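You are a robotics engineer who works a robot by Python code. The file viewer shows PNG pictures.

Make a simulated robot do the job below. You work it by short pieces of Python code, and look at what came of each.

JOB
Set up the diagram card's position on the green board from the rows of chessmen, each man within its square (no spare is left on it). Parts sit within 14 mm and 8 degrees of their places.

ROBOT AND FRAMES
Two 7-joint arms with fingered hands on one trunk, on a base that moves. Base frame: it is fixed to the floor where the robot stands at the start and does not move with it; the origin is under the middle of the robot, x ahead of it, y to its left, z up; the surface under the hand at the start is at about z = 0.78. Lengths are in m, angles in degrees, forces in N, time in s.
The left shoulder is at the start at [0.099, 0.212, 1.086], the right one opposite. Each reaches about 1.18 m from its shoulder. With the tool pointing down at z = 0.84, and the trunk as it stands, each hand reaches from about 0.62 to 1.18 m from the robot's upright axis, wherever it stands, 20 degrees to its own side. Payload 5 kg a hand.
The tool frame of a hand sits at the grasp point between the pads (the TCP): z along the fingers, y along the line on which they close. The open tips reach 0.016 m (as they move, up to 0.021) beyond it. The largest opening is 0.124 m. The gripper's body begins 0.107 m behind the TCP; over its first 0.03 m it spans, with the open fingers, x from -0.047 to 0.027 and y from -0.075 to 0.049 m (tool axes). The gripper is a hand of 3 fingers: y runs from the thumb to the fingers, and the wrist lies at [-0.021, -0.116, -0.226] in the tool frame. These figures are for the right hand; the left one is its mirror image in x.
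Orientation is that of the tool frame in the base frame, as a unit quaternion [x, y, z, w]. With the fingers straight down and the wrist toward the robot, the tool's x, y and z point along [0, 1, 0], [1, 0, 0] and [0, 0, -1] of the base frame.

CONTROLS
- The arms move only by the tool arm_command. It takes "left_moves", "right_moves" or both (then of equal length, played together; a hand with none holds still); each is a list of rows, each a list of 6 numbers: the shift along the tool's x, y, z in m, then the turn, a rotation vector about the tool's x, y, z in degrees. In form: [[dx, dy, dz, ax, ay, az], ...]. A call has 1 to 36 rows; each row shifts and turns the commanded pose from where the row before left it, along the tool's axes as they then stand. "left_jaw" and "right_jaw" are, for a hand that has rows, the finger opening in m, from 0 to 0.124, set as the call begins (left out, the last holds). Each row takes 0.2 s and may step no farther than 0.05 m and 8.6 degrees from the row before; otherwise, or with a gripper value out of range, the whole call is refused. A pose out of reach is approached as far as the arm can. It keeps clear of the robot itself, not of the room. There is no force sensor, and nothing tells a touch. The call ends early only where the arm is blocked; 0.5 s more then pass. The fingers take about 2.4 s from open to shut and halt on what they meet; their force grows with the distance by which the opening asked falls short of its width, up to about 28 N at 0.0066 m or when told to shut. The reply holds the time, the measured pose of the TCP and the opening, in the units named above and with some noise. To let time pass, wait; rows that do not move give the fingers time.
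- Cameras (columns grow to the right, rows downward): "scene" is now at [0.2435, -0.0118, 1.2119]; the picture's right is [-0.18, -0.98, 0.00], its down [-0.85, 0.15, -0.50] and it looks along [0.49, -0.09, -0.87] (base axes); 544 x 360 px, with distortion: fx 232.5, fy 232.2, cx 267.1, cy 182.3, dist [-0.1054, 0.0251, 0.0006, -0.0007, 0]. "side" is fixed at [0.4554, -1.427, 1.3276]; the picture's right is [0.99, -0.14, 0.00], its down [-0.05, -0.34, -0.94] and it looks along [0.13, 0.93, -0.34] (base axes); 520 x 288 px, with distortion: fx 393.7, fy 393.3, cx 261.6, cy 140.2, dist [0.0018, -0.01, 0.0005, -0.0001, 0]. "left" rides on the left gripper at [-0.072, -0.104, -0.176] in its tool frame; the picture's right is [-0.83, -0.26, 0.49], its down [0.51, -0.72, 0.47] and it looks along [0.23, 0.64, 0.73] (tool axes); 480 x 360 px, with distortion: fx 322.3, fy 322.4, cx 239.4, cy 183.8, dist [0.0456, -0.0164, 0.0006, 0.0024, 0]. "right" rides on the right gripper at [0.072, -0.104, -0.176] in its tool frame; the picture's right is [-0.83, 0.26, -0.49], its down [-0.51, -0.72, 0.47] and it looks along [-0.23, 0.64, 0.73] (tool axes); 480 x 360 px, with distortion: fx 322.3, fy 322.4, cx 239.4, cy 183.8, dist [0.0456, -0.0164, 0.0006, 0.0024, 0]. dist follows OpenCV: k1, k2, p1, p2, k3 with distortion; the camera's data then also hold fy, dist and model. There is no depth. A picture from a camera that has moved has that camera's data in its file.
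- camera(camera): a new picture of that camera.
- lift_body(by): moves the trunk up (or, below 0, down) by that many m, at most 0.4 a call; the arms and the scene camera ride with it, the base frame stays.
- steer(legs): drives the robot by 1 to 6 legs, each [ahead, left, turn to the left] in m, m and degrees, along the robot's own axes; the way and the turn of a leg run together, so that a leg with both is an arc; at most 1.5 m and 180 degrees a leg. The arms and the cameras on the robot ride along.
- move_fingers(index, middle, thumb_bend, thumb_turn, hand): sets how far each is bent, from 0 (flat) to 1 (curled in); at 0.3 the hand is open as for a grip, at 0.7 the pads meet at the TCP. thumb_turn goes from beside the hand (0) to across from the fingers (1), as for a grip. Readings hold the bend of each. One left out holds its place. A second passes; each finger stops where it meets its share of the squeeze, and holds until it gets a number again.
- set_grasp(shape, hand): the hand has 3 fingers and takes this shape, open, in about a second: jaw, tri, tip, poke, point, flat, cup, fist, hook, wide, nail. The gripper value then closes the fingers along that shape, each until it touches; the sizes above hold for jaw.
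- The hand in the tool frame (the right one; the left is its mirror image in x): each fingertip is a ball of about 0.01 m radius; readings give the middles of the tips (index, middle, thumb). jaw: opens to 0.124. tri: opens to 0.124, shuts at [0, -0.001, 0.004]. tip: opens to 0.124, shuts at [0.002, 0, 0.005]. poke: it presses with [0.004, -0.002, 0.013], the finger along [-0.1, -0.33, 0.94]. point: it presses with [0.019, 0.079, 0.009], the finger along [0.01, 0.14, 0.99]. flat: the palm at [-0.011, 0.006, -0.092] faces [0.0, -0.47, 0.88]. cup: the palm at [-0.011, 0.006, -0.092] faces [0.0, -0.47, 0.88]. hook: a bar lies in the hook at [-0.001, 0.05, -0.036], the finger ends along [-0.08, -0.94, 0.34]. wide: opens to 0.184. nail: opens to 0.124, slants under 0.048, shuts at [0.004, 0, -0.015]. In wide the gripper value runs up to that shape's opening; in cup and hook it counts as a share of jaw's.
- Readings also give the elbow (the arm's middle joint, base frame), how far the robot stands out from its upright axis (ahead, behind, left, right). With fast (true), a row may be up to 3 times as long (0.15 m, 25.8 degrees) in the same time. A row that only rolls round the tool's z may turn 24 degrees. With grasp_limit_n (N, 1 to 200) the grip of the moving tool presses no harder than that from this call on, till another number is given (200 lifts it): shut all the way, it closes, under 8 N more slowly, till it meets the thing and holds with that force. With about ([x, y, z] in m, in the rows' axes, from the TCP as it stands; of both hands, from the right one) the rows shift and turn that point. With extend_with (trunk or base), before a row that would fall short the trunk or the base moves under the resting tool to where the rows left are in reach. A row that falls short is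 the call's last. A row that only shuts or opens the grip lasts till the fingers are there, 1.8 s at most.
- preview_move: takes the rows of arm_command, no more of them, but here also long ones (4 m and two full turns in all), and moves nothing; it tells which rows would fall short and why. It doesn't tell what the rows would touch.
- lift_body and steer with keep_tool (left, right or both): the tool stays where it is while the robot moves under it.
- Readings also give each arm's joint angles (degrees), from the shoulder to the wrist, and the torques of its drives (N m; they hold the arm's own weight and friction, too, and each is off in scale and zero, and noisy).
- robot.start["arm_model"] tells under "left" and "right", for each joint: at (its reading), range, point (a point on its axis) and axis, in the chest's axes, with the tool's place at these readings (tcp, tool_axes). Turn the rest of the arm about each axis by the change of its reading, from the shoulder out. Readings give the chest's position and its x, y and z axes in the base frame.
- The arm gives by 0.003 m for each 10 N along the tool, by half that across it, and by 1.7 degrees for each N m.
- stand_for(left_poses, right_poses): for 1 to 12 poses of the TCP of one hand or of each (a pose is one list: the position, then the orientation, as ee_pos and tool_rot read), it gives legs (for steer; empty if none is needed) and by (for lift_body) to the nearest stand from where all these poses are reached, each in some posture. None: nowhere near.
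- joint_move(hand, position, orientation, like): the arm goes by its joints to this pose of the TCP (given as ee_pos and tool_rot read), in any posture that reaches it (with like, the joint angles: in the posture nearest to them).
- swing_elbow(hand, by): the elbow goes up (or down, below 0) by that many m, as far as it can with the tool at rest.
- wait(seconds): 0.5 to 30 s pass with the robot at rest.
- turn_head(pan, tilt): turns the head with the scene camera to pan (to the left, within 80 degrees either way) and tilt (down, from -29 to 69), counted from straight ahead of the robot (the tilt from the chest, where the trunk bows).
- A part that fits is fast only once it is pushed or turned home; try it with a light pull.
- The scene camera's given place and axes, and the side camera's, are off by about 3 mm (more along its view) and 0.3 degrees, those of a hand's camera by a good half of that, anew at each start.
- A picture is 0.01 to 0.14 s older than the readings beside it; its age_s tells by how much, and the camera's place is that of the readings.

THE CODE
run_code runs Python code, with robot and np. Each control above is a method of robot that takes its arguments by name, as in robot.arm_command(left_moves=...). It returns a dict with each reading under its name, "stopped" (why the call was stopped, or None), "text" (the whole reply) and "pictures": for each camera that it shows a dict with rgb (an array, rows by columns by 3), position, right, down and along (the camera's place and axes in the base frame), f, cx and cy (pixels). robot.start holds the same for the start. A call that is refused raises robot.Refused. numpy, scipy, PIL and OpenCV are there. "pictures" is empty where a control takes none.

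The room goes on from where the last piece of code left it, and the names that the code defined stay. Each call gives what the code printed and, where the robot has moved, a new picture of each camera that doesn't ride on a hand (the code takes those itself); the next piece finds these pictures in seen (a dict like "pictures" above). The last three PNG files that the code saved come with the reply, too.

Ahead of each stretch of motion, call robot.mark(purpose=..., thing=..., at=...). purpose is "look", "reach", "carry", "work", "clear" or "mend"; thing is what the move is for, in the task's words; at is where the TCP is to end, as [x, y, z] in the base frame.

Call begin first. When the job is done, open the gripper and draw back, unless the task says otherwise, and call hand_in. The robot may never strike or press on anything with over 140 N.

Request:
begin()

```text
The code runs in /workdir/runs/start0.
t: 0.0
left_ee_pos: [0.7673, 0.4035, 1.0269]
left_tool_rot: [0.707, 0.707, -0.001, 0.0]
left_opening: 0.1237
left_shape: jaw
left_bend: [0.3, 0.3, 0.3, 0.97]
left_fingertips: [[-0.0092, 0.0714, 0.0042], [0.0166, 0.0708, 0.0055], [0.0006, -0.0721, 0.0012]]
left_joint angles: [88.8, 41.1, -7.5, 105.5, 45.6, -111.7, 17.0]
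left_joint torques: [27.5, 16.48, 9.99, 4.18, -0.42, 1.05, -0.68]
left_elbow: [0.4069, 0.5229, 0.8922]
right_ee_pos: [0.6795, -0.3547, 1.0802]
right_tool_rot: [0.707, 0.708, 0.0, 0.0]
right_opening: 0.1237
right_shape: jaw
right_bend: [0.3, 0.3, 0.3, 0.97]
right_fingertips: [[0.0093, 0.0711, 0.0041], [-0.0155, 0.0714, 0.0048], [-0.0006, -0.072, 0.0021]]
right_joint angles: [103.4, 62.0, -30.7, 117.6, -110.4, 103.1, -140.4]
right_joint torques: [33.56, 9.11, 11.91, -0.18, -0.73, -1.26, 0.32]
right_elbow: [0.3323, -0.6257, 1.0229]
trunk travel left (down, up): [-0.275, 0.288]
robot x, y, heading: [0.0012, -0.0017, -0.1]
stands out: [0.863, 0.297, 0.614, 0.721]
chest position: [0.0823, 0.0002, 1.0981]
chest axes: [[0.8074, 0.0, -0.59], [0.0, 1.0, 0.0], [0.59, 0.0, 0.8074]]
head pan, tilt: [-10.2, 60.0]
at 0 s; pictures: scene, side
```

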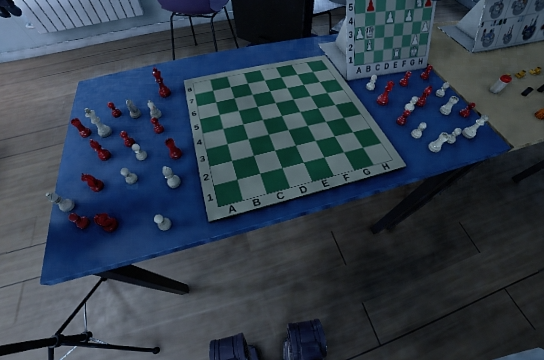

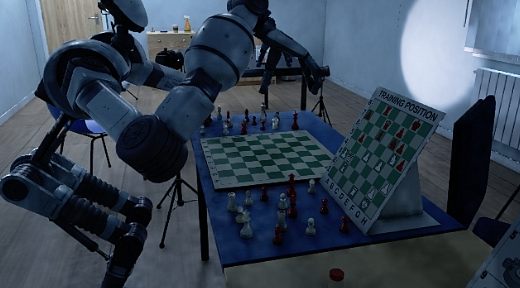

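```python
from PIL import Image
import cv2, json
print(robot.start.keys())
print({k:(v if k!='rgb' else v.shape) for k,v in robot.start['pictures']['scene'].items()})
def save(p,name,s=3,box=None,gain=1.0):
    im=p['rgb'] if isinstance(p,dict) else p
    if box: im=im[box[1]:box[3],box[0]:box[2]]
    im=cv2.resize(im,None,fx=s,fy=s,interpolation=cv2.INTER_CUBIC)
    if gain!=1: im=(255*np.clip(im/255.*gain,0,1)**0.8).astype(np.uint8)
    Image.fromarray(im).save(name)
P={}
for c in ['scene','side','left','right']:
    r=robot.camera(camera=c); P[c]=r['pictures'][c]
    print(c,{k:(v if k!='rgb' else v.shape) for k,v in P[c].items()})
save(P['scene'],'scene.png',3,gain=1.3); save(P['left'],'left.png',2); save(P['right'],'right.png',2)
print(robot.start['arm_model'])
```

```text
dict_keys(['stopped', 'text', 't', 'left_ee_pos', 'left_tool_rot', 'left_opening', 'left_shape', 'left_bend', 'left_fingertips', 'left_joint angles', 'left_joint torques', 'left_elbow', 'right_ee_pos', 'right_tool_rot', 'right_opening', 'right_shape', 'right_bend', 'right_fingertips', 'right_joint angles', 'right_joint torques', 'right_elbow', 'trunk travel left (down, up)', 'robot x, y, heading', 'stands out', 'chest position', 'chest axes', 'head pan, tilt', 'pictures', 'arm_model'])
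{'position': array([ 0.2435, -0.0118,  1.2119]), 'right': array([-0.1775, -0.9841,  0.    ]), 'down': array([-0.8519,  0.1536, -0.5007]), 'along': array([ 0.4927, -0.0889, -0.8656]), 'f': 232.5, 'cx': 267.1, 'cy': 182.3, 'fy': 232.2, 'dist': array([-0.1054,  0.0251,  0.0006, -0.0007,  0.    ]), 'model': 'radial', 'age_s': 0.023, 'rgb': (360, 544, 3)}
scene {'position': array([ 0.2435, -0.0118,  1.2119]), 'right': array([-0.1775, -0.9841,  0.    ]), 'down': array([-0.8519,  0.1536, -0.5007]), 'along': array([ 0.4927, -0.0889, -0.8656]), 'f': 232.5, 'cx': 267.1, 'cy': 182.3, 'fy': 232.2, 'dist': array([-0.1054,  0.0251,  0.0006, -0.0007,  0.    ]), 'model': 'radial', 'age_s': 0.023, 'rgb': (360, 544, 3)}
side {'position': array([ 0.4554, -1.427 ,  1.3276]), 'right': array([ 0.9903, -0.139 ,  0.    ]), 'down': array([-0.0479, -0.3411, -0.9388]), 'along': array([ 0.1305,  0.9297, -0.3445]), 'f': 393.7, 'cx': 261.6, 'cy': 140.2, 'fy': 393.3, 'dist': array([ 0.0018, -0.01  ,  0.0005, -0.0001,  0.    ]), 'model': 'radial', 'age_s': 0.046, 'rgb': (288, 520, 3)}
left {'position': array([0.6625, 0.3319, 1.2017]), 'right': array([-0.262 , -0.8305, -0.4917]), 'down': array([-0.7207,  0.5072, -0.4726]), 'along': array([ 0.6419,  0.2306, -0.7313]), 'f': 322.3, 'cx': 239.4, 'cy': 183.8, 'fy': 322.4, 'dist': array([ 0.0456, -0.0164,  0.0006,  0.0024,  0.    ]), 'model': 'radial', 'age_s': 0.031, 'rgb': (360, 480, 3)}
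right {'position': array([ 0.5755, -0.2806,  1.2564]), 'right': array([ 0.2621, -0.8311,  0.4906]), 'down': array([-0.7203, -0.5068, -0.4737]), 'along': array([ 0.6423, -0.2292, -0.7314]), 'f': 322.3, 'cx': 239.4, 'cy': 183.8, 'fy': 322.4, 'dist': array([ 0.0456, -0.0164,  0.0006,  0.0024,  0.    ]), 'model': 'radial', 'age_s': 0.055, 'rgb': (360, 480, 3)}
{'left': {'at': [88.76, 41.15, -7.54, 105.49, 45.59, -111.74, 16.97], 'range': [[-66.0, 170.0], [-23.0, 147.0], [-147.0, 147.0], [2.0, 144.0], [-164.0, 164.0], [-115.0, 115.0], [-172.0, 172.0]], 'point': [[0.02, 0.1279, 0.0], [0.02, 0.2117, 0.0], [0.128, 0.3062, -0.0023], [0.384, 0.523, 0.0277], [0.3974, 0.5065, 0.172], [0.3682, 0.4251, 0.4596], [0.4208, 0.4251, 0.4436]], 'axis': [[0.0, -1.0, 0.0], [0.0216, 0.0, 0.9998], [-0.7528, -0.658, 0.0163], [0.6493, -0.7465, -0.1454], [0.0972, 0.271, -0.9577], [-0.0845, -0.9565, -0.2793], [-0.9571, 0.0, 0.2897]], 'slides': [False, False, False, False, False, False, False], 'tcp': [0.5948, 0.4038, 0.3458], 'tool_axes': [[0.0, 1.0, -0.0001], [0.8074, 0.0001, 0.5901], [0.5901, 0.0, -0.8074]]}, 'right': {'at': [103.41, 61.99, -30.67, 117.58, -110.4, 103.1, -140.39], 'range': [[-66.0, 170.0], [-23.0, 147.0], [-147.0, 147.0], [2.0, 144.0], [-164.0, 164.0], [-115.0, 115.0], [-172.0, 172.0]], 'point': [[0.02, -0.128, 0.0], [0.02, -0.2117, 0.0], [0.0856, -0.3384, 0.0156], [0.2471, -0.6255, 0.0859], [0.2656, -0.5618, 0.2158], [0.2656, -0.3754, 0.4512], [0.3182, -0.3754, 0.4353]], 'axis': [[0.0, -1.0, 0.0], [0.232, 0.0, -0.9727], [0.4569, -0.8828, 0.109], [-0.857, -0.404, 0.3199], [-0.0001, 0.621, 0.7838], [-0.1842, 0.7704, -0.6104], [0.9573, -0.0001, -0.289]], 'slides': [False, False, False, False, False, False, False], 'tcp': [0.4922, -0.354, 0.3376], 'tool_axes': [[0.0, 1.0, -0.0001], [0.8069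, 0.0, 0.5906], [0.5906, -0.0001, -0.8069]]}}
at 0 s; pictures: scene.png, left.png, right.png
```

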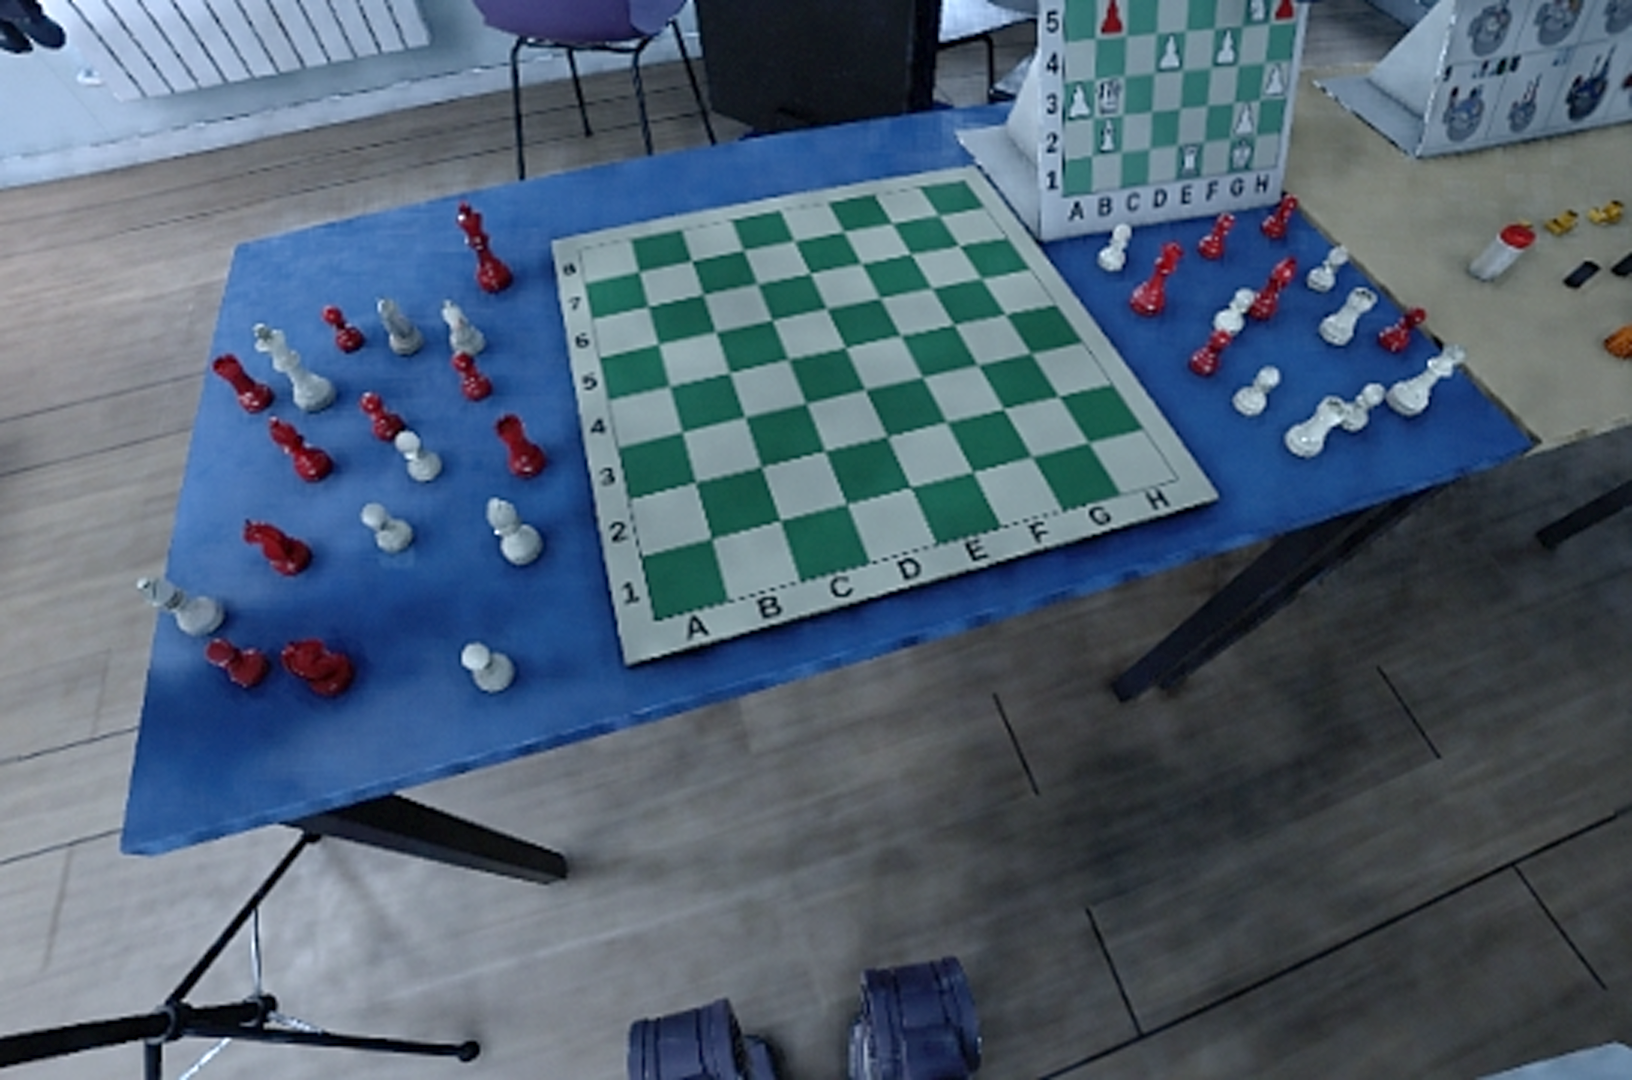

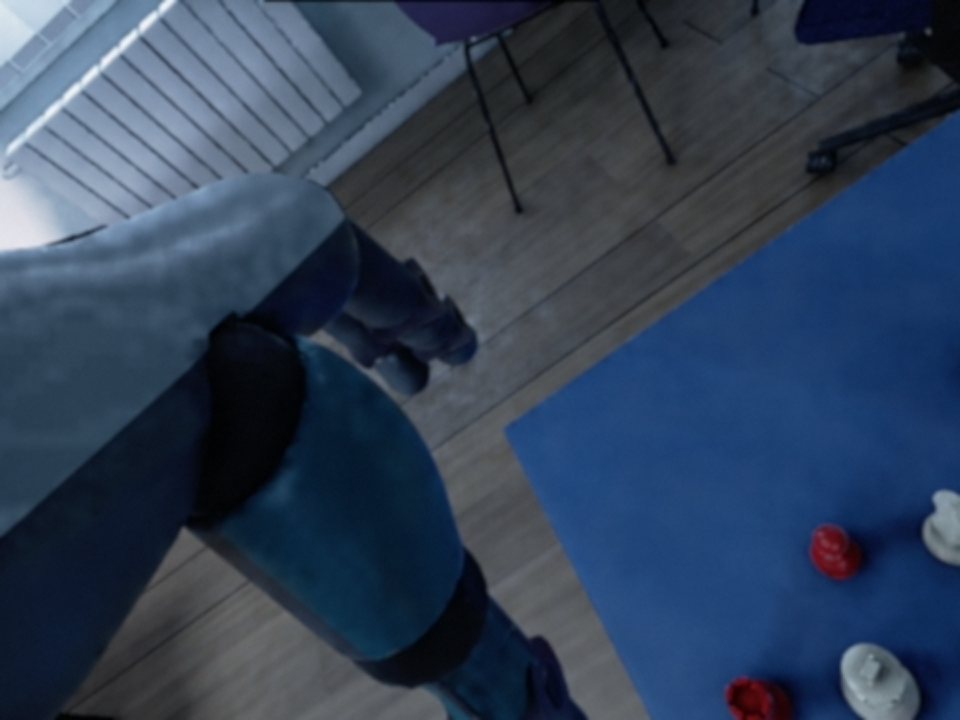

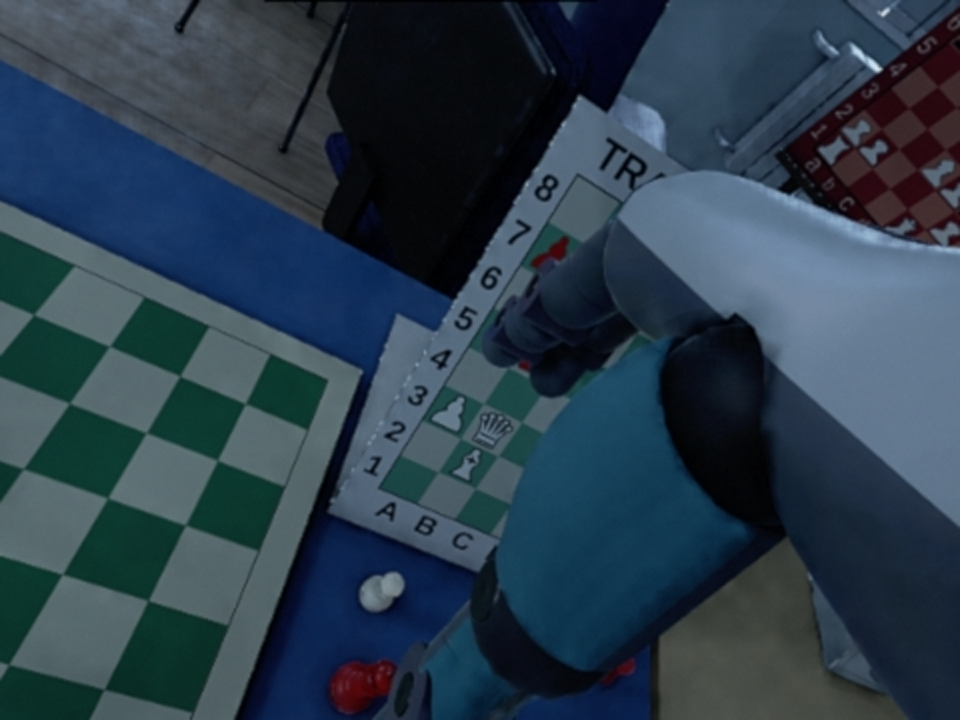

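```python
S0=P['scene']; SD0=P['side']; L0=P['left']; R0=P['right']
robot.mark(purpose='look',thing='diagram card',at=[0.6795,-0.3547,1.0802])
r=robot.turn_head(pan=-28,tilt=36)
print(r['text'])
S1=robot.camera(camera='scene')['pictures']['scene']
print({k:(v if k!='rgb' else v.shape) for k,v in S1.items()})
save(S1,'scene.png',3,gain=1.3)
save(SD0,'side.png',6,box=(310,75,460,250),gain=1.4)
```

```text
t: 1.3
left_ee_pos: [0.7673, 0.4035, 1.027]
left_tool_rot: [0.707, 0.707, -0.001, 0.0]
left_opening: 0.1237
left_shape: jaw
left_bend: [0.3, 0.3, 0.3, 0.97]
left_fingertips: [[-0.0092, 0.0714, 0.0042], [0.0166, 0.0708, 0.0055], [0.0006, -0.0721, 0.0012]]
left_joint angles: [88.8, 41.1, -7.5, 105.5, 45.6, -111.7, 17.0]
left_joint torques: [27.45, 15.61, 9.48, 3.92, -0.3, 1.22, -0.81]
left_elbow: [0.4069, 0.5229, 0.8922]
right_ee_pos: [0.6795, -0.3547, 1.0802]
right_tool_rot: [0.707, 0.708, 0.0, 0.0]
right_opening: 0.1236
right_shape: jaw
right_bend: [0.3, 0.3, 0.3, 0.97]
right_fingertips: [[0.0093, 0.0711, 0.0041], [-0.0155, 0.0714, 0.0048], [-0.0006, -0.072, 0.0021]]
right_joint angles: [103.4, 62.0, -30.7, 117.6, -110.4, 103.1, -140.4]
right_joint torques: [33.23, 8.73, 11.74, -0.4, -0.83, -1.45, 0.4]
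right_elbow: [0.3323, -0.6257, 1.0229]
trunk travel left (down, up): [-0.275, 0.288]
robot x, y, heading: [0.0012, -0.0017, -0.1]
stands out: [0.863, 0.297, 0.614, 0.722]
chest position: [0.0823, 0.0002, 1.0981]
chest axes: [[0.8074, 0.0, -0.59], [0.0, 1.0, 0.0], [0.59, 0.0, 0.8074]]
head pan, tilt: [-28.1, 36.0]
{'position': array([ 0.255 , -0.0411,  1.2445]), 'right': array([-0.4703, -0.8825,  0.    ]), 'down': array([-0.5193,  0.2767, -0.8085]), 'along': array([ 0.7135, -0.3802, -0.5885]), 'f': 232.5, 'cx': 267.1, 'cy': 182.3, 'fy': 232.2, 'dist': array([-0.1054,  0.0251,  0.0006, -0.0007,  0.    ]), 'model': 'radial', 'age_s': 0.037, 'rgb': (360, 544, 3)}
at 1 s; pictures: scene, side, scene.png, side.png
```

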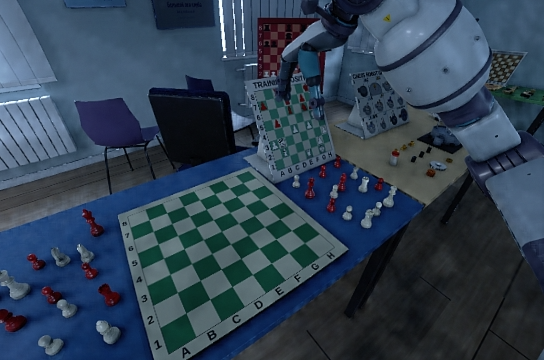

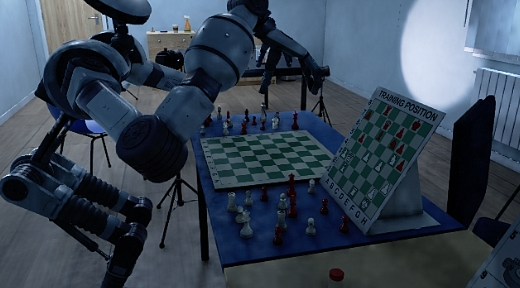

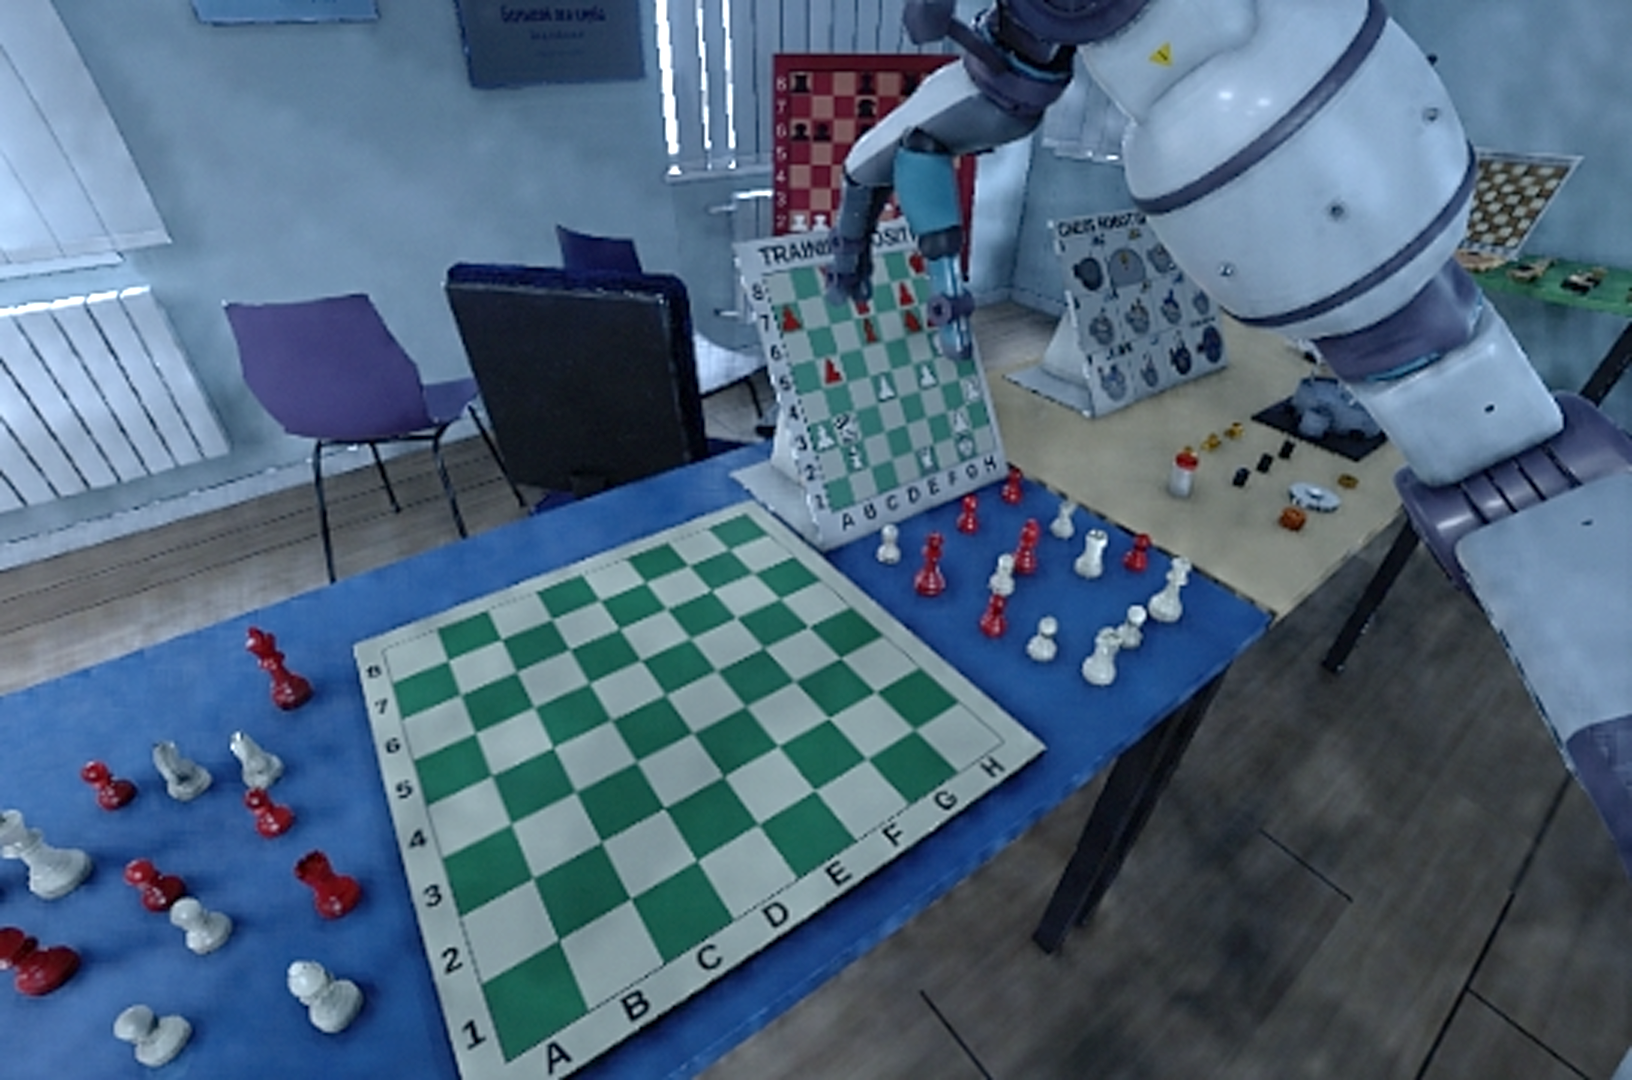

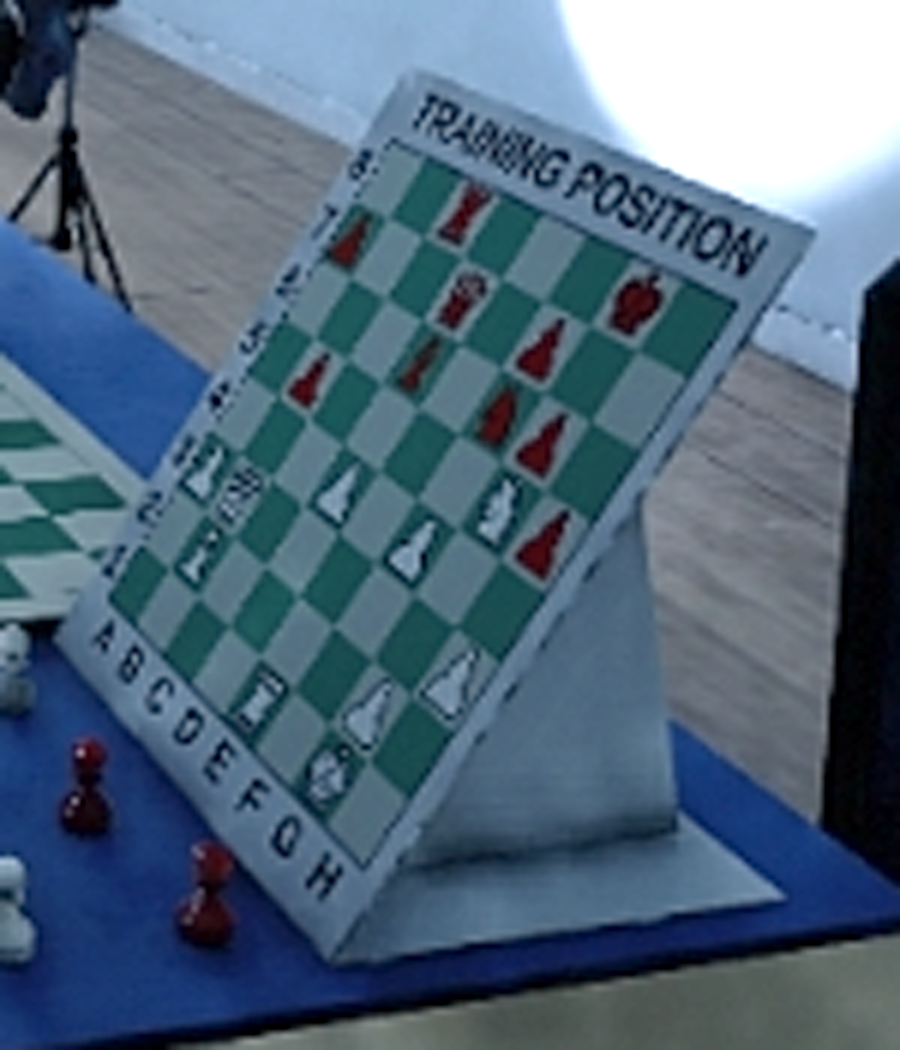

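```python
def avg(cam,n=8):
    ps=[robot.camera(camera=cam)['pictures'][cam] for i in range(n)]
    p=dict(ps[-1]); p['rgb']=np.mean([q['rgb'].astype(float) for q in ps],0).round().astype(np.uint8)
    for k in ['position','right','down','along']: p[k]=np.mean([q[k] for q in ps],0)
    return p
SD=avg('side',12); S1=avg('scene',12)
def Kof(p): return np.array([[p['f'],0,p['cx']],[0,p.get('fy',p['f']),p['cy']],[0,0,1.]])
def Rof(p):
    R=np.array([p['right'],p['down'],p['along']],float); u,s,vt=np.linalg.svd(R); return u@vt
def proj(p,X):
    X=np.atleast_2d(np.asarray(X,float)); Xc=(X-p['position'])@Rof(p).T
    x=Xc[:,0]/Xc[:,2]; y=Xc[:,1]/Xc[:,2]; k1,k2,p1,p2,k3=p['dist']; r2=x*x+y*y
    d=1+k1*r2+k2*r2**2+k3*r2**3
    xd=x*d+2*p1*x*y+p2*(r2+2*x*x); yd=y*d+p1*(r2+2*y*y)+2*p2*x*y
    K=Kof(p); return np.stack([K[0,0]*xd+K[0,2],K[1,1]*yd+K[1,2]],1)
def ray(p,uv):
    uv=np.atleast_2d(np.asarray(uv,float))
    n=cv2.undistortPointsIter(uv.reshape(-1,1,2),Kof(p),np.array(p['dist'],float),None,None,(3,100,1e-9)).reshape(-1,2)
    d=np.c_[n,np.ones(len(n))]@Rof(p); return d/np.linalg.norm(d,axis=1,keepdims=True)
def onz(p,uv,z):
    d=ray(p,uv); t=(z-p['position'][2])/d[:,2]; return p['position']+d*t[:,None]
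def tri(obs):
    A=np.zeros((3,3));b=np.zeros(3)
    for p,uv in obs:
        d=ray(p,uv)[0]; M=np.eye(3)-np.outer(d,d); A+=M;b+=M@p['position']
    X=np.linalg.solve(A,b); return X,[np.round(proj(p,X)[0]-uv,2) for p,uv in obs]
def rect(p,c,N=100):
    src=np.float32(c); dst=np.float32([[N,N],[9*N,N],[9*N,9*N],[N,9*N]])
    H=cv2.getPerspectiveTransform(src,dst)
    return cv2.warpPerspective(p['rgb'],H,(10*N,10*N),flags=cv2.INTER_CUBIC)
c=np.array([[392,140],[738,303],[364,868],[108,603]])/6+[310,75]-0.42
a=rect(SD,c); save(a,'card_side.png',1,gain=1.8)
c=np.array([[764,274],[944,248],[985,453],[833,513]])/3-0.33
a=rect(S1,c); save(a,'card_scene.png',1,gain=1.5)
```

```text
at 1 s; pictures: card_side.png, card_scene.png
```

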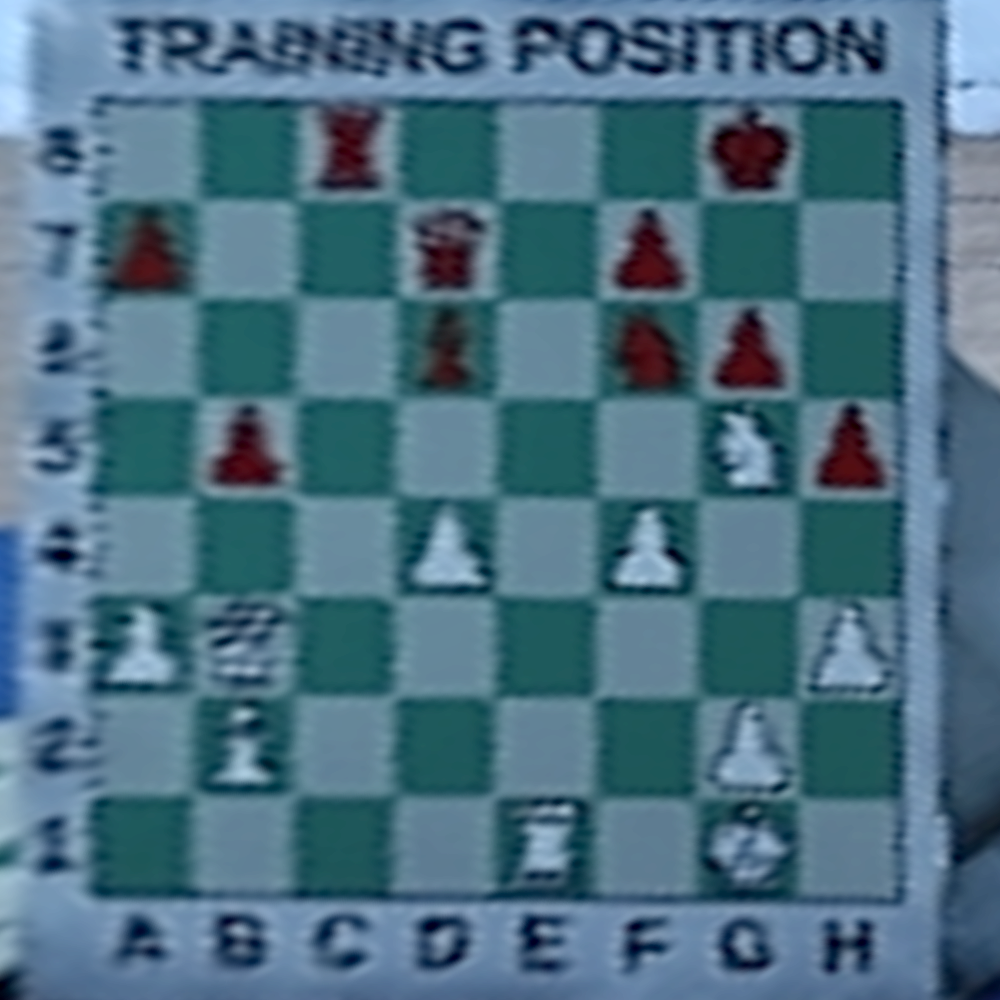

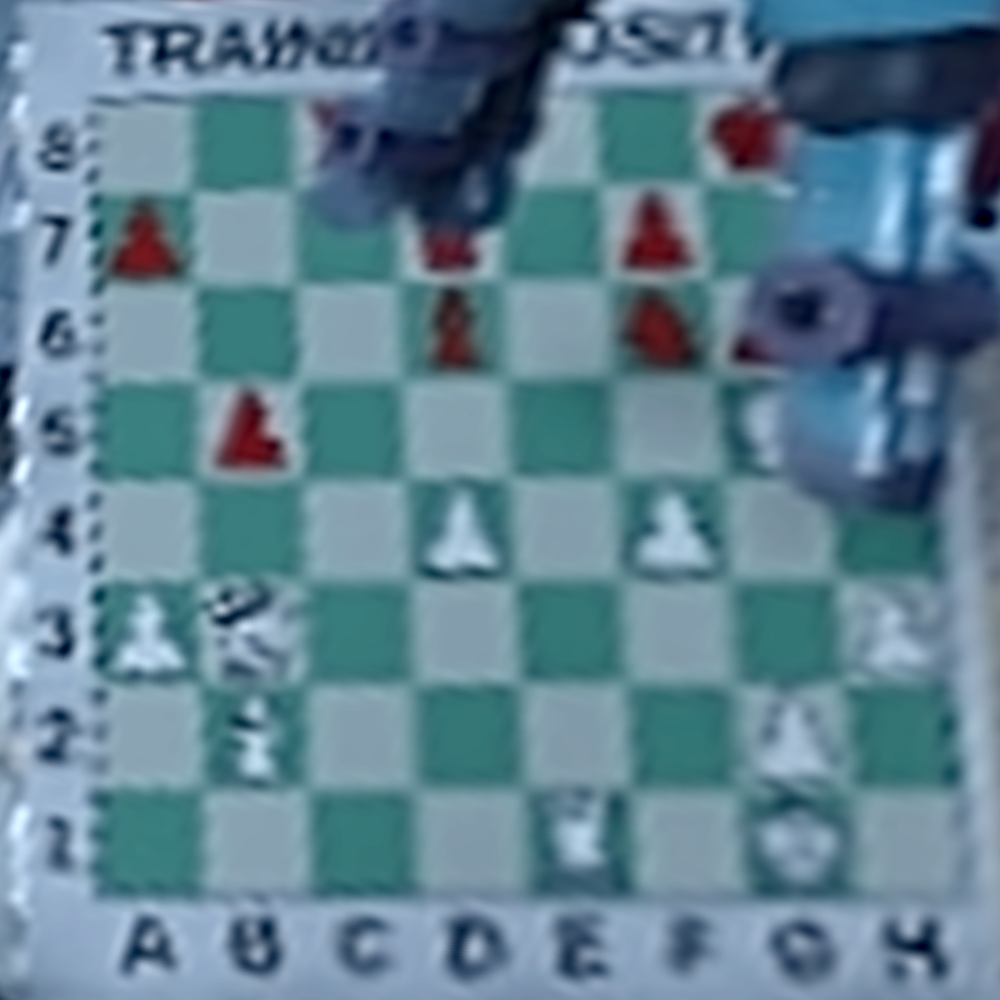

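```python
from scipy.optimize import least_squares
from scipy.spatial.transform import Rotation as Rot
# rough corners of the 8x8 field in S0 (a1 outer, h1 outer, h8 outer, a8 outer)
c0=np.array([[655,619],[1177,479],[964,181],[580,250]])/3-0.33
c1=np.array([[506,1062],[1004,742],[747,513],[383,651]])/3-0.33
for a,b in zip(c0,c1):
    print(tri([(S0,a),(S1,b)]), onz(S0,a,0.785), onz(S1,b,0.785))
W=onz(S0,c0,0.785)
def bpts(q,ij):
    x,y,z,th,s=q; ij=np.atleast_2d(np.asarray(ij,float))
    ef=np.array([np.sin(th),-np.cos(th),0]); er=np.array([np.cos(th),np.sin(th),0])
    return np.array([x,y,z])+s*((ij[:,:1]-4)*ef+(ij[:,1:]-4)*er)
IJ=np.array([[i,j] for i in range(1,8) for j in range(1,8)])
f=lambda q:np.r_[(proj(S0,bpts(q,[[0,0],[8,0],[8,8],[0,8]]))-c0).ravel(),(proj(S1,bpts(q,[[0,0],[8,0],[8,8],[0,8]]))-c1).ravel()]
q=least_squares(f,[0.65,0,0.785,0,0.05]).x; print(q,f(q))
def corners(p,q,ij=IJ,win=3,up=3):
    uv=proj(p,bpts(q,ij)); g=cv2.cvtColor(p['rgb'],cv2.COLOR_RGB2GRAY).astype(np.float32)
    g=p['rgb'][:,:,0].astype(np.float32)
    h,w=g.shape; ok=(uv[:,0]>6)&(uv[:,0]<w-6)&(uv[:,1]>6)&(uv[:,1]<h-6)
    g=cv2.resize(g,None,fx=up,fy=up,interpolation=cv2.INTER_CUBIC)
    c=((uv[ok]+0.5)*up-0.5).astype(np.float32).reshape(-1,1,2)
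    c=cv2.cornerSubPix(g,c,(win*up,win*up),(-1,-1),(3,50,0.001)).reshape(-1,2)
    return ij[ok],(c+0.5)/up-0.5,uv[ok]
im=[]
for p in [S0,S1,SD,R0]:
    ij,c,uv=corners(p,q); print(len(ij),np.median(c-uv,0),np.std(c-uv,0))
```

```text
(array([0.45111355, 0.05107812, 0.78008712]), [array([0.55, 0.36]), array([-0.72, -0.25])]) [[0.44973479 0.05140588 0.785     ]] [[0.44808637 0.04903486 0.785     ]]
(array([ 0.50905028, -0.37269064,  0.76101532]), [array([0.34, 0.29]), array([-0.39, -0.19])]) [[ 0.4958495  -0.35304759  0.785     ]] [[ 0.49552528 -0.35669921  0.785     ]]
(array([ 0.97287927, -0.33938758,  0.73913125]), [array([0.28, 0.21]), array([-0.29, -0.13])]) [[ 0.90340453 -0.30708198  0.785     ]] [[ 0.90647719 -0.31288293  0.785     ]]
(array([0.8392888 , 0.09432442, 0.79638988]), [array([0.37, 0.2 ]), array([-0.42, -0.12])]) [[0.85684772 0.09833433 0.785     ]] [[0.85300344 0.09664059 0.785     ]]
[ 0.69046149 -0.13266799  0.76950025  0.11579404  0.05288931] [ 0.3688179   0.52958102  0.70420814 -0.01751083  0.37501875  0.37588047
  0.13604917  0.57566393 -0.67180937 -0.45942717 -0.31820601 -0.29425364
 -0.52562399  0.69827525 -0.25120243 -0.55888362]
49 [-0.55383441 -0.26461178] [0.13761969 0.12394315]
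49 [0.13243083 0.00391068] [0.21761481 0.11647695]
49 [1.15047101e-08 1.35121894e-07] [0.709289   0.45582126]
16 [ 5.21363884e-01 -3.54141372e-06] [1.02363578 1.43025525]
at 1 s; pictures: none, as the robot has not moved
```

```python
def overlay(p,X,name,s=3,box=None,col=(255,255,0),gain=1.4,uv2=None):
    im=p['rgb']; box=box or (0,0,im.shape[1],im.shape[0])
    im=cv2.resize(im[box[1]:box[3],box[0]:box[2]],None,fx=s,fy=s,interpolation=cv2.INTER_CUBIC)
    im=(255*np.clip(im/255.*gain,0,1)**0.8).astype(np.uint8)
    for u in proj(p,X):
        u=(u-box[:2]+0.5)*s-0.5
        if np.all(np.abs(u)<5000): cv2.circle(im,(int(round(u[0])),int(round(u[1]))),2,col,-1)
    if uv2 is not None:
      for u in uv2:
        u=(u-box[:2]+0.5)*s-0.5
        cv2.circle(im,(int(round(u[0])),int(round(u[1]))),2,(255,0,0),-1)
    if name: Image.fromarray(im).save(name)
    return im
R0=avg('right',6); L0=avg('left',6)
overlay(SD,bpts(q,IJ),'a.png',5,(170,80,400,270),uv2=corners(SD,q,win=2)[1])
overlay(R0,bpts(q,IJ),'b.png',2,uv2=corners(R0,q,win=8)[1])
```

```text
at 1 s; pictures: a.png, b.png
```

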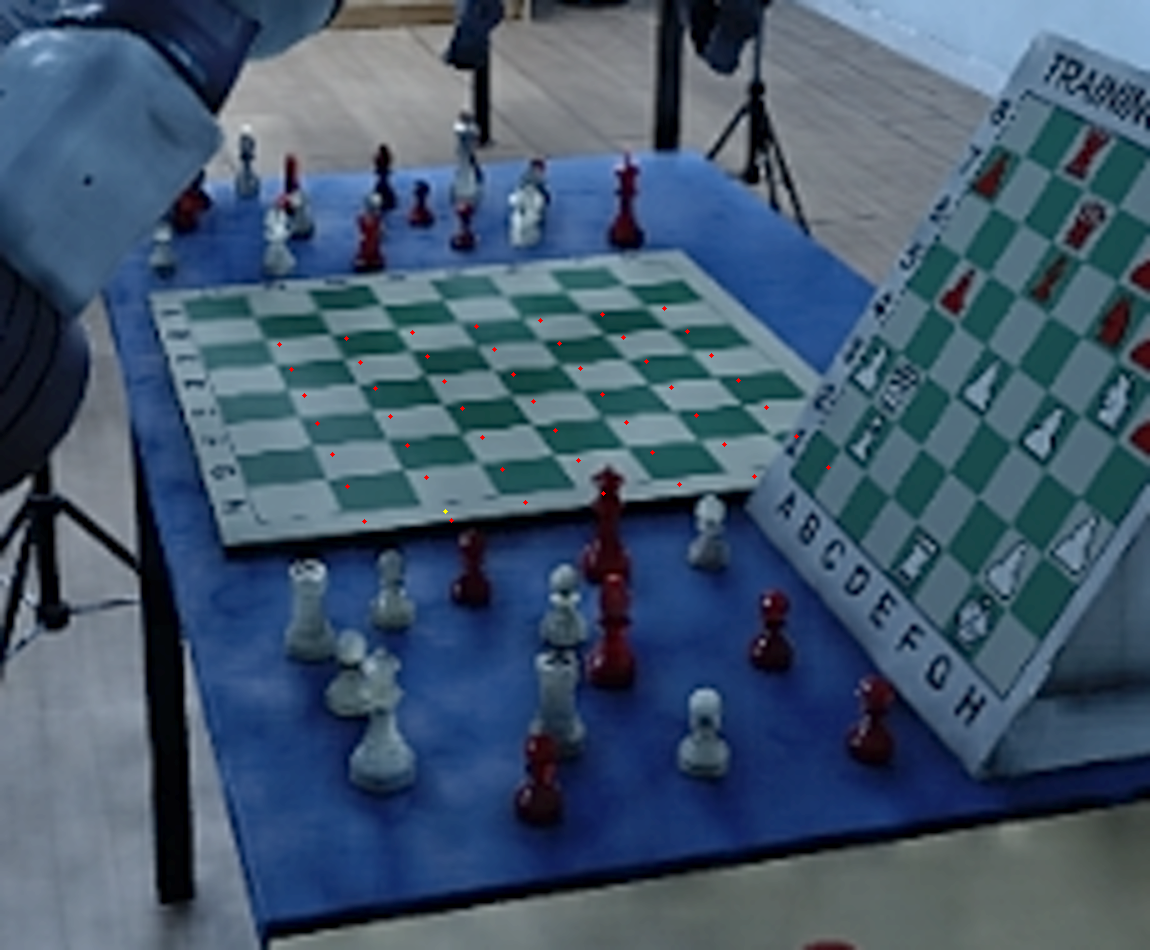

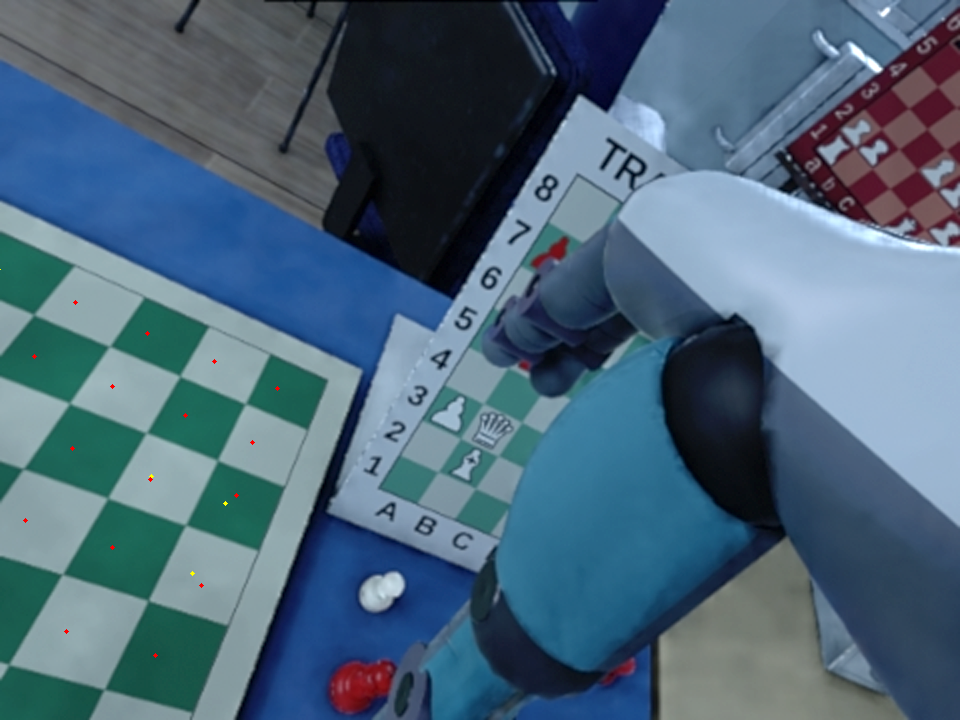

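```python
CO=np.array([[0,0],[8,0],[8,8],[0,8]])
sd_pts=(np.array([[182,302],[262,522],[668,263]])+0.5)/5-0.5+[170,80]
r_pts=(np.array([[327,380],[246,404],[218,461],[146,434]])+0.5)/2-0.5
f=lambda q:np.r_[(proj(S0,bpts(q,CO))-c0).ravel(),(proj(S1,bpts(q,CO))-c1).ravel(),(proj(SD,bpts(q,[[0,0],[8,0],[0,8]]))-sd_pts).ravel(),(proj(R0,bpts(q,[[8,8],[7,7],[7,6],[6,6]]))-r_pts).ravel()]
q=least_squares(f,q).x; print(q,f(q).round(1))
overlay(SD,bpts(q,IJ),'a.png',5,(170,80,400,270),uv2=corners(SD,q,win=2)[1])
overlay(R0,bpts(q,IJ),'b.png',2,uv2=corners(R0,q,win=8)[1])
overlay(S0,bpts(q,IJ),'c.png',4,(170,40,420,230),uv2=corners(S0,q,win=3)[1])
```

```text
[ 0.66248113 -0.12735467  0.79550113  0.10962896  0.0495861 ] [ 0.9  0.3  1.1  0.8  1.5  1.   1.4  0.6 -0.7  0.3 -0.2  1.4  0.2  1.7
  0.8  0.1  0.7 -0.6  0.3 -1.1 -1.5 -0.8 -0.2 -0.4 -0.2 -0.6  0.1 -1.1
  0.7 -1.2]
at 1 s; pictures: a.png, b.png, c.png
```

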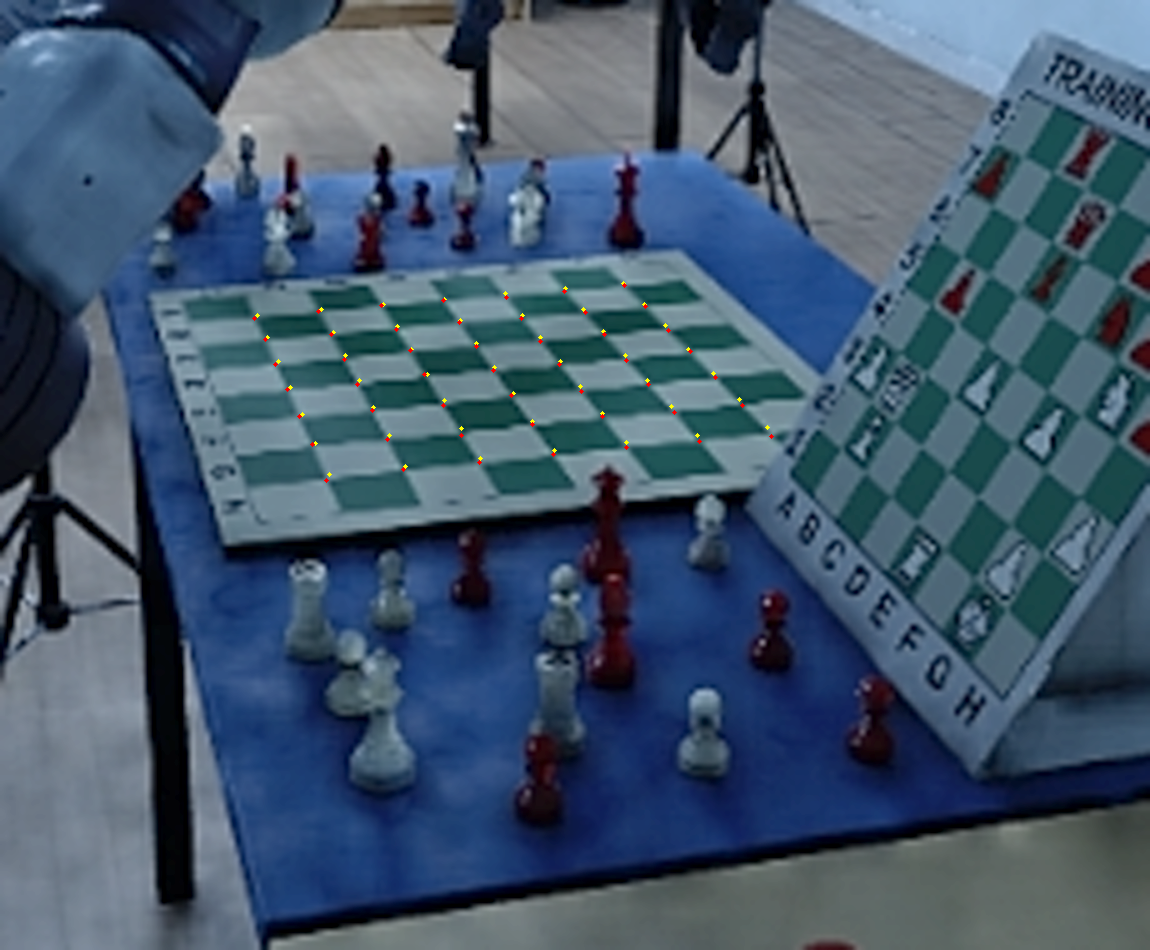

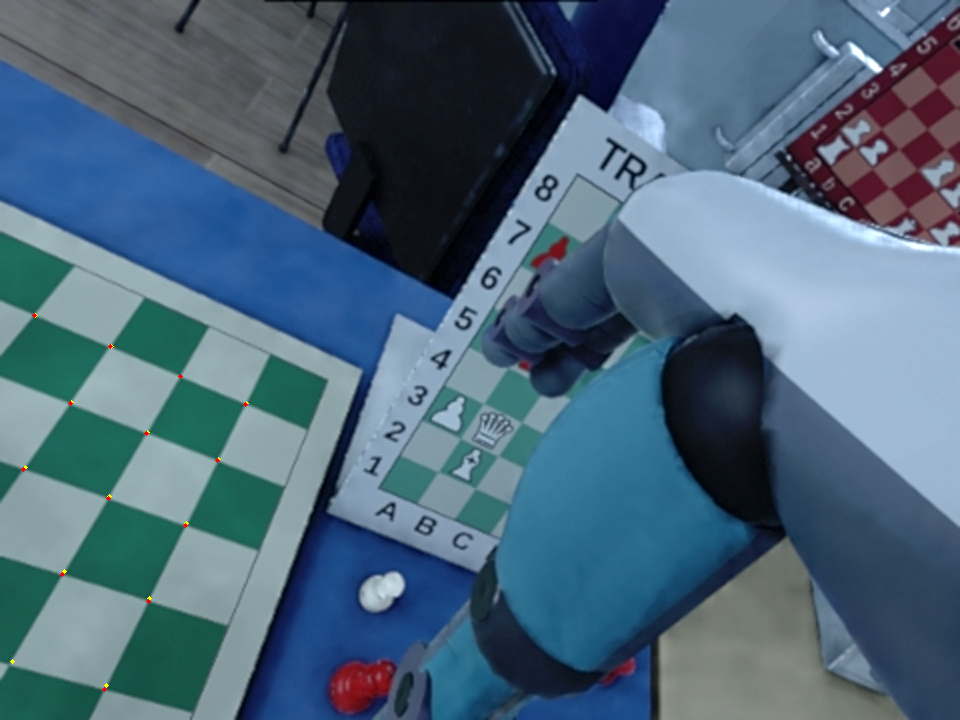

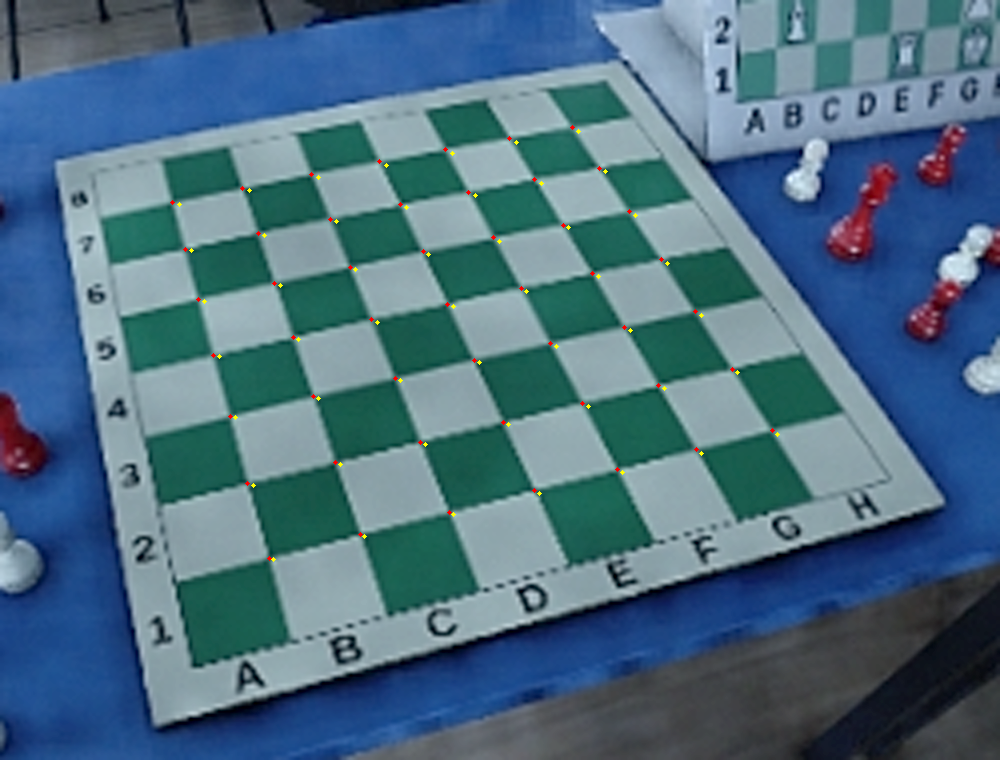

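```python
CAL={c:np.zeros(6) for c in ['scene','side','left','right']}
def corr(p,e):
    R=Rof(p); o=dict(p); o['position']=p['position']+e[:3]@R
    R2=Rot.from_rotvec(e[3:]).as_matrix()@R
    o['right'],o['down'],o['along']=R2; return o
OBS=[]
for cam,p,w in [('scene',S0,3),('scene',S1,3),('side',SD,2),('right',R0,6)]:
    ij,c,uv=corners(p,q,win=w); d=c-uv; ok=np.linalg.norm(d-np.median(d,0),axis=1)<1.5
    OBS.append((cam,p,ij[ok],c[ok]))
cams=['scene','side','left','right']
def fitall(q):
    sig={'scene':[.003,.003,.005,.005,.005,.005],'side':[.003,.003,.005,.005,.005,.005],'left':[.0017,.0017,.003,.003,.003,.003],'right':[.0017,.0017,.003,.003,.003,.003]}
    n=len(OBS)
    def f(v):
        r=[]
        for k,(cam,p,ij,c) in enumerate(OBS):
            e=v[5+6*cams.index(cam):11+6*cams.index(cam)]+v[29+6*k:35+6*k]
            r.append((proj(corr(p,e),bpts(v[:5],ij))-c).ravel()/0.3)
            r.append(v[29+6*k:35+6*k]/np.array([.0003]*3+[.0008]*3))
        for i,cam in enumerate(cams): r.append(v[5+6*i:11+6*i]/sig[cam])
        return np.concatenate(r)
    s=least_squares(f,np.r_[q,np.zeros(24+6*n)],x_scale=0.01)
    cov=np.linalg.inv(s.jac.T@s.jac)
    print('board',s.x[:5].round(4),'sd',np.sqrt(np.diag(cov))[:5].round(4),'rms',np.sqrt(np.mean(s.fun**2)))
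    for i,cam in enumerate(cams): CAL[cam]=s.x[5+6*i:11+6*i]; print(cam,(CAL[cam][:3]*1000).round(1),np.degrees(CAL[cam][3:]).round(2))
    return s.x[:5]
q=fitall(q)
save(S0,'a.png',7,(30,55,200,245),gain=1.4)
save(S0,'b.png',8,(355,55,505,165),gain=1.4)
save(S1,'c.png',9,(280,145,420,240),gain=1.4)
```

```text
board [ 0.6626 -0.1275  0.7927  0.1102  0.0501] sd [0.0018 0.0017 0.0021 0.0018 0.0002] rms 0.39732810351563635
scene [-0.3  0.6 -3.9] [ 0.36 -0.27 -0.27]
side [-0.1  0.4  2.9] [ 0.   -0.02  0.28]
left [ 0. -0.  0.] [-0.  0.  0.]
right [ 0.5 -0.2  2.3] [-0.03 -0.02  0.1 ]
at 1 s; pictures: a.png, b.png, c.png
```

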